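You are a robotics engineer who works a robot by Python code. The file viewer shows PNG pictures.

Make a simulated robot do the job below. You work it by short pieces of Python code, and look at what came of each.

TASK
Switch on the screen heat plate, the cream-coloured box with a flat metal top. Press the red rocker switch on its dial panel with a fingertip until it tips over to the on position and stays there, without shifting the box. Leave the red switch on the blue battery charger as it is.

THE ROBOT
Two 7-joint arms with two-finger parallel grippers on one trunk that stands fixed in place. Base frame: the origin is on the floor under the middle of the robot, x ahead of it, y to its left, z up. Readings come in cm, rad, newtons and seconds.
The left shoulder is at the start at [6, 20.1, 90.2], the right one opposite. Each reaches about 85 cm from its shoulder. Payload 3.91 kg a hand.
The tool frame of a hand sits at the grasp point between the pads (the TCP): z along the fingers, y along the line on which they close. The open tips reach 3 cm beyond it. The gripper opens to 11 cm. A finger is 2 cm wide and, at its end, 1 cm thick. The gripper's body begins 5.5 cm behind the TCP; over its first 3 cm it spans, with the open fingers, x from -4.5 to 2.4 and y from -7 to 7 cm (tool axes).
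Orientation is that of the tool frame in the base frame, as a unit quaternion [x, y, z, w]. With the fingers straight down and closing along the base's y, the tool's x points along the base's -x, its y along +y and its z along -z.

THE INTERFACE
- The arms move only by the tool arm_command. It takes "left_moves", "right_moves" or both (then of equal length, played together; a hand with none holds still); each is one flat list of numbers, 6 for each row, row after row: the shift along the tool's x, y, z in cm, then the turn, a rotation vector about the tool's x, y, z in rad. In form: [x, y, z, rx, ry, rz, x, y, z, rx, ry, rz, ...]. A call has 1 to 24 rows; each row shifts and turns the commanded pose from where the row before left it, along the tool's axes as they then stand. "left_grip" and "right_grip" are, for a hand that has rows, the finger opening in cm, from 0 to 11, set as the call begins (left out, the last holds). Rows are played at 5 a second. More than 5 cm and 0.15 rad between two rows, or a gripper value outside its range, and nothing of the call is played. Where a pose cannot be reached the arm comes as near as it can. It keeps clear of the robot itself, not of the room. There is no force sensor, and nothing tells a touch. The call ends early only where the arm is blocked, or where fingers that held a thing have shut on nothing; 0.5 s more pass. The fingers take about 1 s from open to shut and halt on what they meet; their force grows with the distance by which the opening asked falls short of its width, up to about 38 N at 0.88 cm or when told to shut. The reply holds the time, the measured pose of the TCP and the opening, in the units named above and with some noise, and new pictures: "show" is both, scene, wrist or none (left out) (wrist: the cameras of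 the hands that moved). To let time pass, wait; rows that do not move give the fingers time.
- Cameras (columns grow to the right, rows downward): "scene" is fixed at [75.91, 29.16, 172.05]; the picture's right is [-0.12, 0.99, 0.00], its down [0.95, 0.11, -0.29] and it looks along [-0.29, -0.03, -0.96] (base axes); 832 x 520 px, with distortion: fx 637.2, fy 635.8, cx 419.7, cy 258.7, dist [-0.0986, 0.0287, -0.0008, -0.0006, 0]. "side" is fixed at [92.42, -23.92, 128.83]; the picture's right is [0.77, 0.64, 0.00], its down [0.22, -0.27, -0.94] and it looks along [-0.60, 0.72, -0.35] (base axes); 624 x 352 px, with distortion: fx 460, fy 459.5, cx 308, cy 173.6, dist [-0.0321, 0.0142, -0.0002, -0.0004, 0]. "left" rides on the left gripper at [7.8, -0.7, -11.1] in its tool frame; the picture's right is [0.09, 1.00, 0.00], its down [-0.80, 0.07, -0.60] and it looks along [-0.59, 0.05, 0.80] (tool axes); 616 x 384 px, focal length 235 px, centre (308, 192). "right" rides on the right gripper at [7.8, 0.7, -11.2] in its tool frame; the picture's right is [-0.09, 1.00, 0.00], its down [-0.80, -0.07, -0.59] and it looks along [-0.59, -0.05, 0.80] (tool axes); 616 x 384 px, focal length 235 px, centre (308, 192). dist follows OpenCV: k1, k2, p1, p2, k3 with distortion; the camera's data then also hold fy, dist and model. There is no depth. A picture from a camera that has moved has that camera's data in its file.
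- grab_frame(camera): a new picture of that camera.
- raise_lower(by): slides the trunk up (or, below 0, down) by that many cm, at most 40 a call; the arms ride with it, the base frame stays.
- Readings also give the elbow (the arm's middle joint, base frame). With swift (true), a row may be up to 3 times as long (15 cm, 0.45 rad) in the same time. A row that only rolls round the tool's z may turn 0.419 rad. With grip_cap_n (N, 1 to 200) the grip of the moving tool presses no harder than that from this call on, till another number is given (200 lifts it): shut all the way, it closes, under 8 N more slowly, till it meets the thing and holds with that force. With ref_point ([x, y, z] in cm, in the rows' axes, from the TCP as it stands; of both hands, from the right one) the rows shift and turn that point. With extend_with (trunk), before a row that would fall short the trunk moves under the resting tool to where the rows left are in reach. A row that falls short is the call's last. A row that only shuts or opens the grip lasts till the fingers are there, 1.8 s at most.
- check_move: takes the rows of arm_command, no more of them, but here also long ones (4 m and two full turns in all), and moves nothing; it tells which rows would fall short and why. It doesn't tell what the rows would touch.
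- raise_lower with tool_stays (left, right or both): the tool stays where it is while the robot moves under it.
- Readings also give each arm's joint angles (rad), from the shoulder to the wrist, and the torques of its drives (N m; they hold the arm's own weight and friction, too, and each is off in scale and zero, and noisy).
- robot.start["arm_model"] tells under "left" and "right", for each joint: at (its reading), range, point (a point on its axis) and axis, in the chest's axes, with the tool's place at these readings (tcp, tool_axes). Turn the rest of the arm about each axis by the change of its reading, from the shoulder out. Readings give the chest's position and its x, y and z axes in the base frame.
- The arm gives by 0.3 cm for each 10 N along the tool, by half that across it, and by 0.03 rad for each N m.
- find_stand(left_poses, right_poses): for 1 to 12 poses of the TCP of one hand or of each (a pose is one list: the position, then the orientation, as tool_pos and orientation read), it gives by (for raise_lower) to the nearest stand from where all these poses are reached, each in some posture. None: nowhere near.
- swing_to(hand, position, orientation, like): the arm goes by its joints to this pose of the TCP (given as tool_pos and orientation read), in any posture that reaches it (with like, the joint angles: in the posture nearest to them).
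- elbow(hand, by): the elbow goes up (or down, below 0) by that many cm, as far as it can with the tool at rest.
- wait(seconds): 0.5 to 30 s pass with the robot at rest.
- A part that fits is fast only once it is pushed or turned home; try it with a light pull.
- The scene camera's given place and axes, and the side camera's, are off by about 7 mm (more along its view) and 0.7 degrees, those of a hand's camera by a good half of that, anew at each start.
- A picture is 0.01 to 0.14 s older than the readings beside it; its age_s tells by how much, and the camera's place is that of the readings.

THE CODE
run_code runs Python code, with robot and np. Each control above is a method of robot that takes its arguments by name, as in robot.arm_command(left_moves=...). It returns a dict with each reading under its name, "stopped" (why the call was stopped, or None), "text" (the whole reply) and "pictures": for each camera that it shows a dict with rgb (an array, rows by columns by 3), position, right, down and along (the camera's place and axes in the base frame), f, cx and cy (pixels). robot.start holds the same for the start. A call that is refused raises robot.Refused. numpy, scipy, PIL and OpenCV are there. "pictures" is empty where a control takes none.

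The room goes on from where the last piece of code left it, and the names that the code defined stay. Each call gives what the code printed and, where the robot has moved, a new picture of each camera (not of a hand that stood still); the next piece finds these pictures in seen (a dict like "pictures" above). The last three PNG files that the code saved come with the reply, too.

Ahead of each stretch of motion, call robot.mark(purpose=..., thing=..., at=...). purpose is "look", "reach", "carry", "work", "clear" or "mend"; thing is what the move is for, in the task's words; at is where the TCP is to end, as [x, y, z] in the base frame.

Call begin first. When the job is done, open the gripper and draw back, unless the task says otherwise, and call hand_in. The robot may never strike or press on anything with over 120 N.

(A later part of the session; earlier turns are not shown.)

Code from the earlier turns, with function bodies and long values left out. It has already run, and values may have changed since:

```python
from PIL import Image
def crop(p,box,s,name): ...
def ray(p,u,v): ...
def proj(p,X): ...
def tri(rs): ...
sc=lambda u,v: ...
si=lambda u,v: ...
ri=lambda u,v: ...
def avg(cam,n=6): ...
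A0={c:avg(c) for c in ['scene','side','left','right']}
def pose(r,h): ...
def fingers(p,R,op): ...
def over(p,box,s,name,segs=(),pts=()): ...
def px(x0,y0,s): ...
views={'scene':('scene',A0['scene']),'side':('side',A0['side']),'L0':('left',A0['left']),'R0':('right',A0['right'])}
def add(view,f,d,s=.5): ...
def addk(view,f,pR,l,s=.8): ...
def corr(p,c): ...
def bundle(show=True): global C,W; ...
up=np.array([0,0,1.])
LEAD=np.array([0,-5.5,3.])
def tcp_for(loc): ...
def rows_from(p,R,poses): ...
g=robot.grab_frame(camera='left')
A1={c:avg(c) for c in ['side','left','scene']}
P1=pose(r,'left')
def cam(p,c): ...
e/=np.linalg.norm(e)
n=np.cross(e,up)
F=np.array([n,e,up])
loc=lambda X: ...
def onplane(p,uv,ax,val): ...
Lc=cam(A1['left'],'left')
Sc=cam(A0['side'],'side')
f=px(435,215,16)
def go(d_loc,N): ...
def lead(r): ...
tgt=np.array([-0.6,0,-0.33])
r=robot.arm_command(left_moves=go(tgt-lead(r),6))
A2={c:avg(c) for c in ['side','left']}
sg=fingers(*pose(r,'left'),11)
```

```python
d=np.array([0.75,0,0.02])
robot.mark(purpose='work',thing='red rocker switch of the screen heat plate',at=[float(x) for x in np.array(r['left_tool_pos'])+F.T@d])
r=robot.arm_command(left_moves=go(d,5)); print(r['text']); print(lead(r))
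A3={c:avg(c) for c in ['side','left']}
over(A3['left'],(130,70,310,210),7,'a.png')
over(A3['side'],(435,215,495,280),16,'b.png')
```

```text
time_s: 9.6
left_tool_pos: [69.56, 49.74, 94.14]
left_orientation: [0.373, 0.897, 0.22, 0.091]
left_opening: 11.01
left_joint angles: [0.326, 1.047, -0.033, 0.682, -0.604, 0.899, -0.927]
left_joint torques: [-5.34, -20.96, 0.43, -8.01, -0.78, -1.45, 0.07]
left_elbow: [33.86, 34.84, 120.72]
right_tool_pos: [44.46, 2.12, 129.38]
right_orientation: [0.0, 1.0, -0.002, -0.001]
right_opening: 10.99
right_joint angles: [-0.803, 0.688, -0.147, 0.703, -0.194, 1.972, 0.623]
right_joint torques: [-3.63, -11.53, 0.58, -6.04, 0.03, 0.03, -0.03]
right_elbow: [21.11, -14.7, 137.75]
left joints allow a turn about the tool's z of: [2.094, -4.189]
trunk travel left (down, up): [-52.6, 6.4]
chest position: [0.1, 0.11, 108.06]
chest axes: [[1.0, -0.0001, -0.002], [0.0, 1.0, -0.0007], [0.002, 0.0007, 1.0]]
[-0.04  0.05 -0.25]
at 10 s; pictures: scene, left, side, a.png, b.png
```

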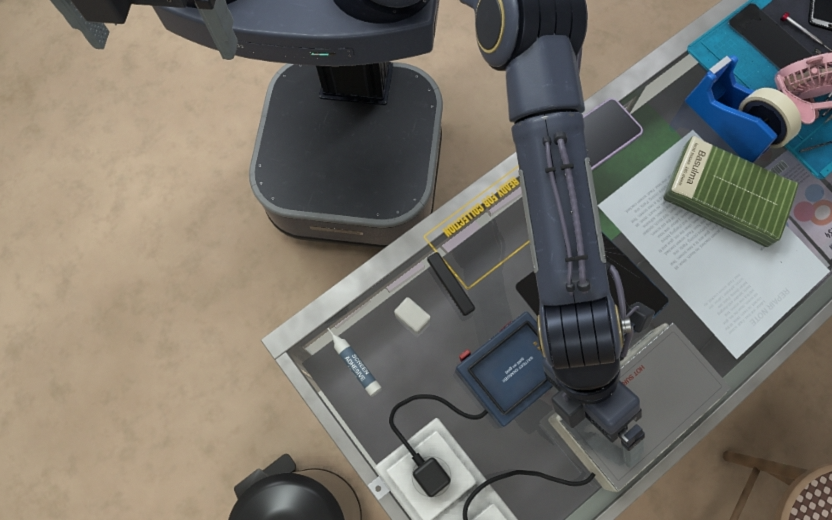

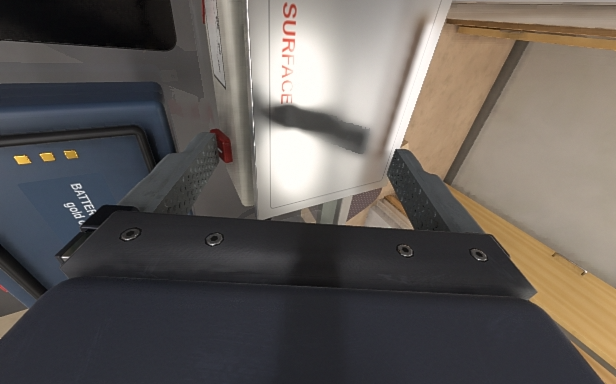

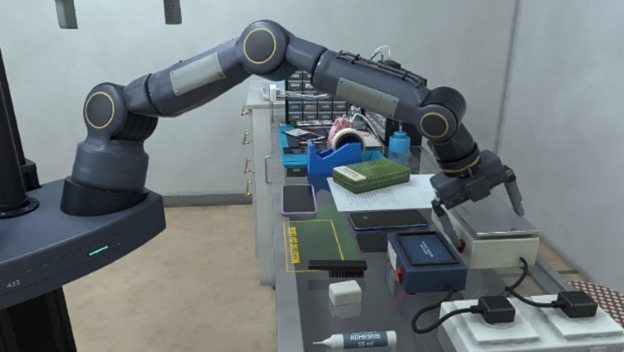

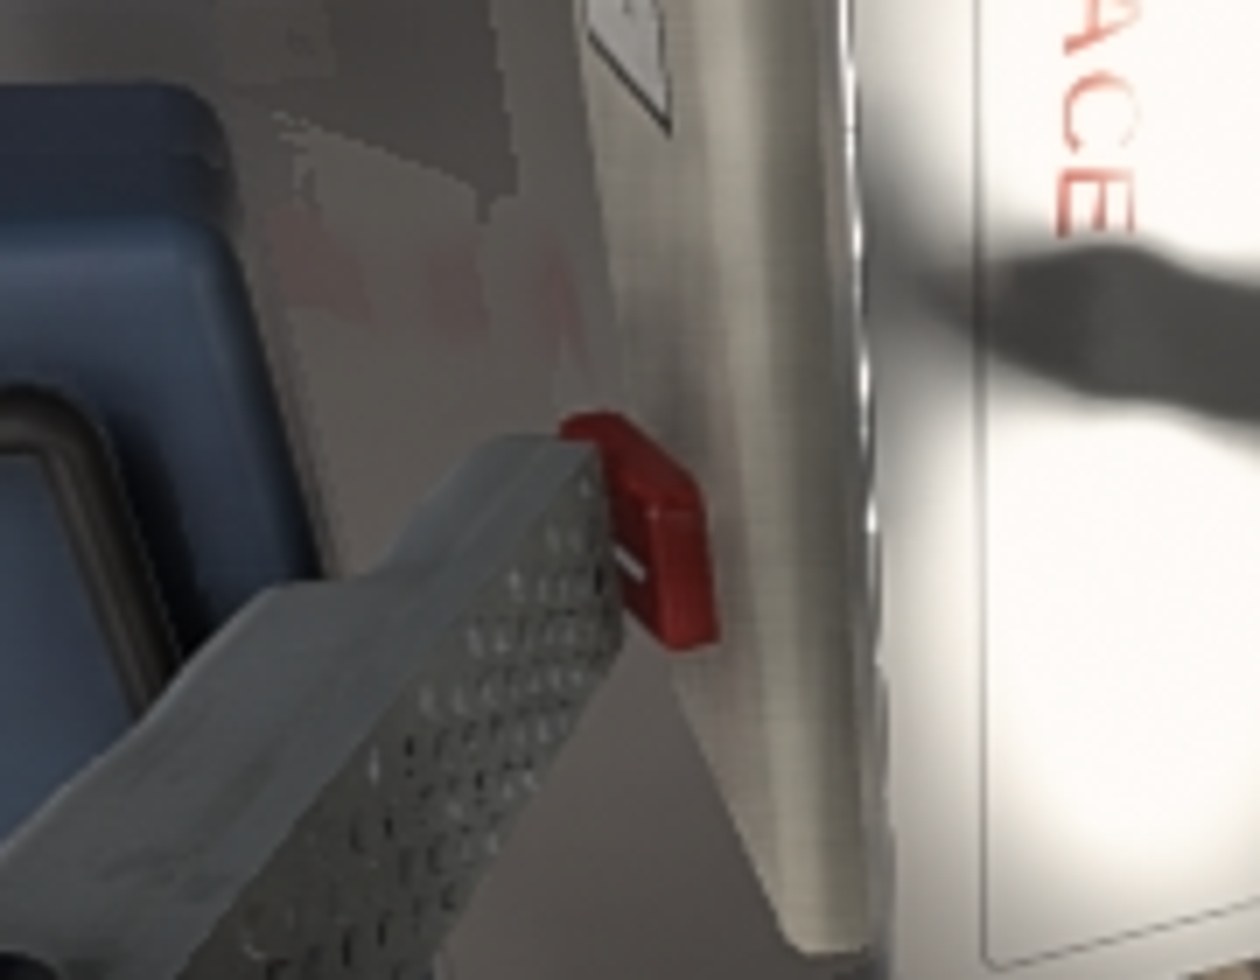

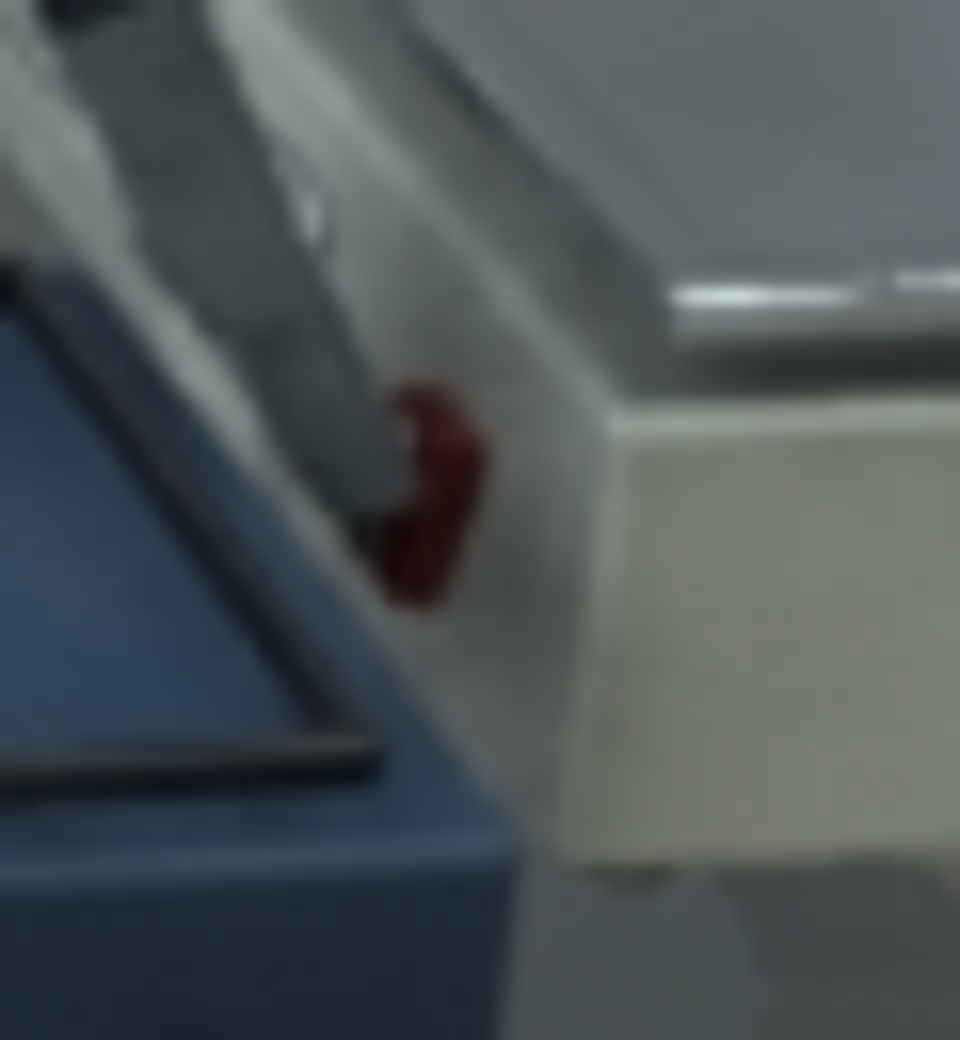

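```python
d=np.array([-7.0,0,13.5])
robot.mark(purpose='clear',thing='red rocker switch of the screen heat plate',at=[float(x) for x in np.array(r['left_tool_pos'])+F.T@d])
r=robot.arm_command(left_moves=go(d,7)); print(r['text']); print(lead(r))
A4={c:avg(c) for c in ['side','left','scene']}
box=(380,180,550,300)
im=np.vstack([np.array(Image.fromarray(A['side']['rgb']).crop(box).resize((1020,720),Image.BICUBIC)) for A in (A0,A4)])
Image.fromarray(im).save('a.png')
over(A4['left'],(130,0,370,160),6,'b.png')
```

```text
time_s: 11.3
left_tool_pos: [64.58, 45.03, 107.47]
left_orientation: [0.371, 0.896, 0.225, 0.094]
left_opening: 11.01
left_joint angles: [0.173, 0.689, -0.066, 0.99, -0.632, 1.0, -0.841]
left_joint torques: [-5.68, -17.46, 1.23, -6.63, -0.4, -0.31, 0.04]
left_elbow: [27.19, 32.48, 131.54]
right_tool_pos: [44.48, 2.17, 129.37]
right_orientation: [0.0, 1.0, -0.002, -0.001]
right_opening: 10.99
right_joint angles: [-0.803, 0.688, -0.147, 0.703, -0.194, 1.972, 0.623]
right_joint torques: [-4.0, -12.1, 0.65, -5.96, 0.05, 0.01, -0.01]
right_elbow: [21.11, -14.7, 137.75]
left joints allow a turn about the tool's z of: [2.269, -4.363]
trunk travel left (down, up): [-52.6, 6.4]
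chest position: [0.13, 0.15, 108.06]
chest axes: [[1.0, 0.0, -0.0022], [0.0, 1.0, -0.001], [0.0022, 0.001, 1.0]]
[-6.82  0.22 13.03]
at 11 s; pictures: scene, left, side, a.png, b.png
```

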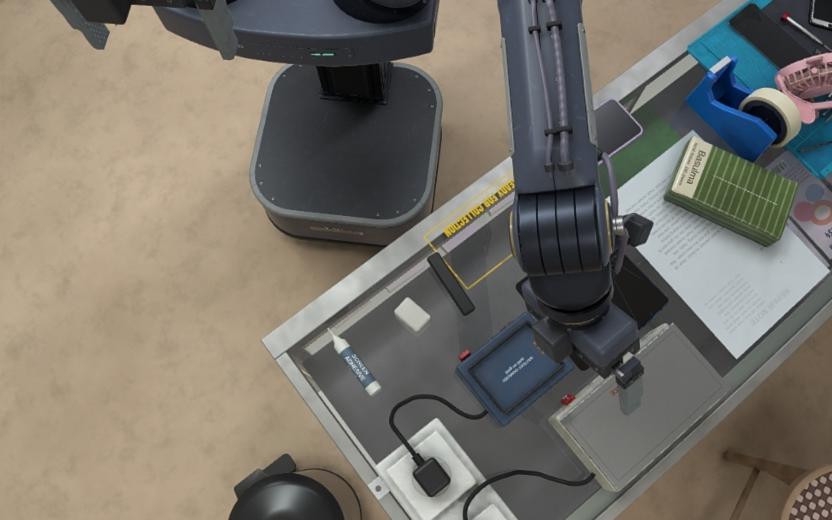

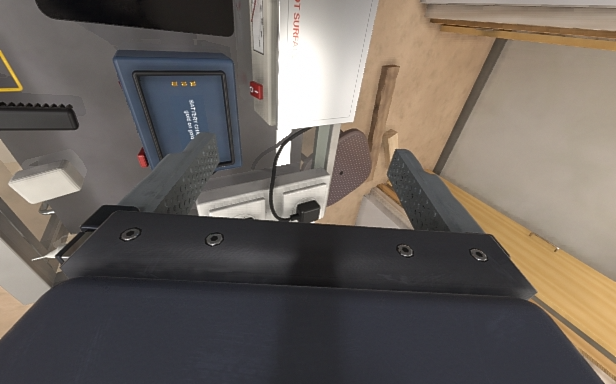

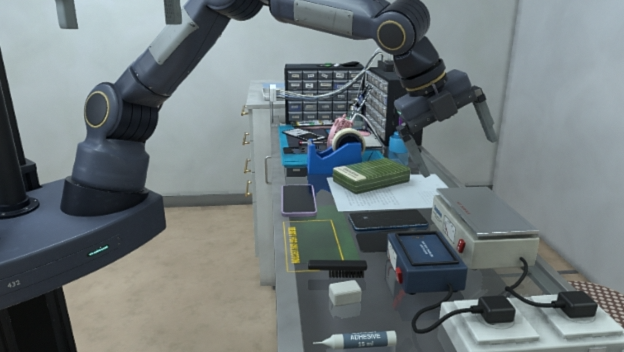

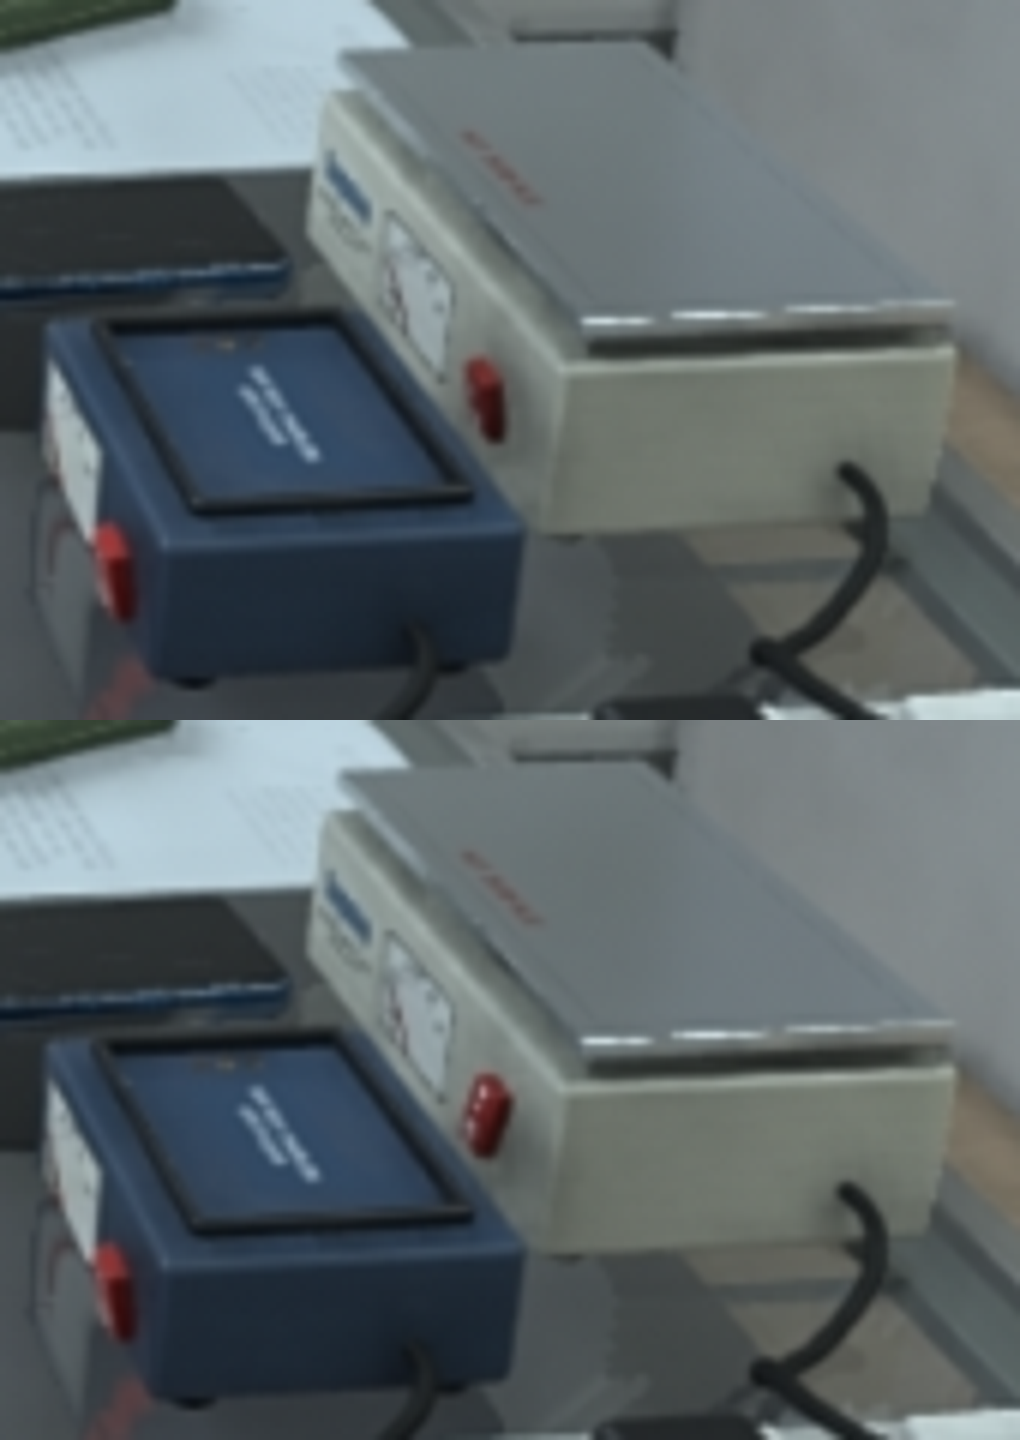

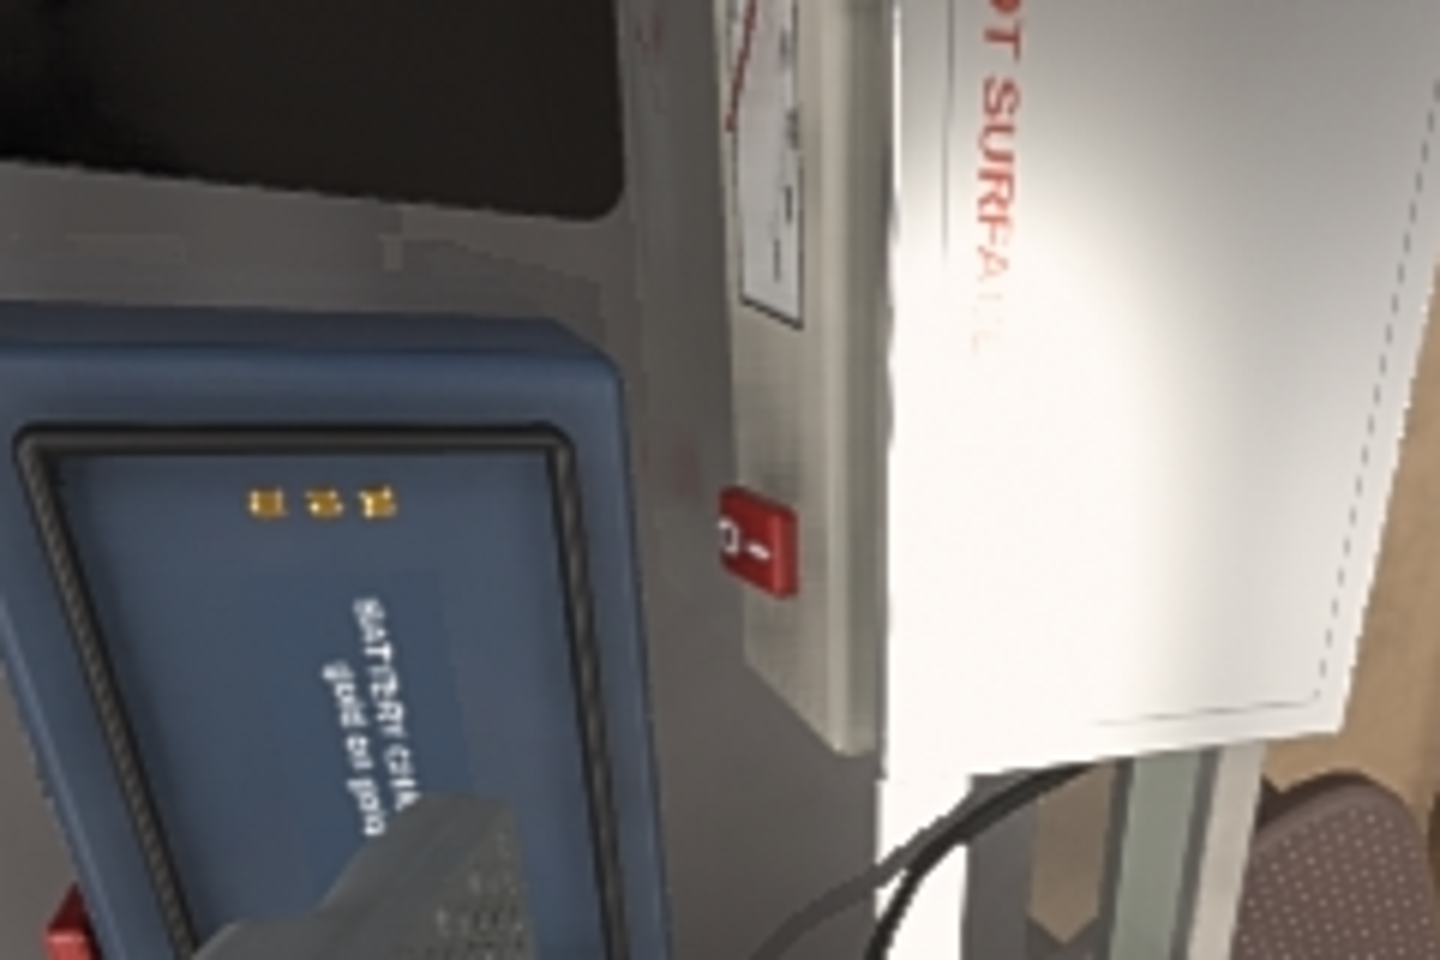

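Request:
hand_in()

```text
Handed in.
```

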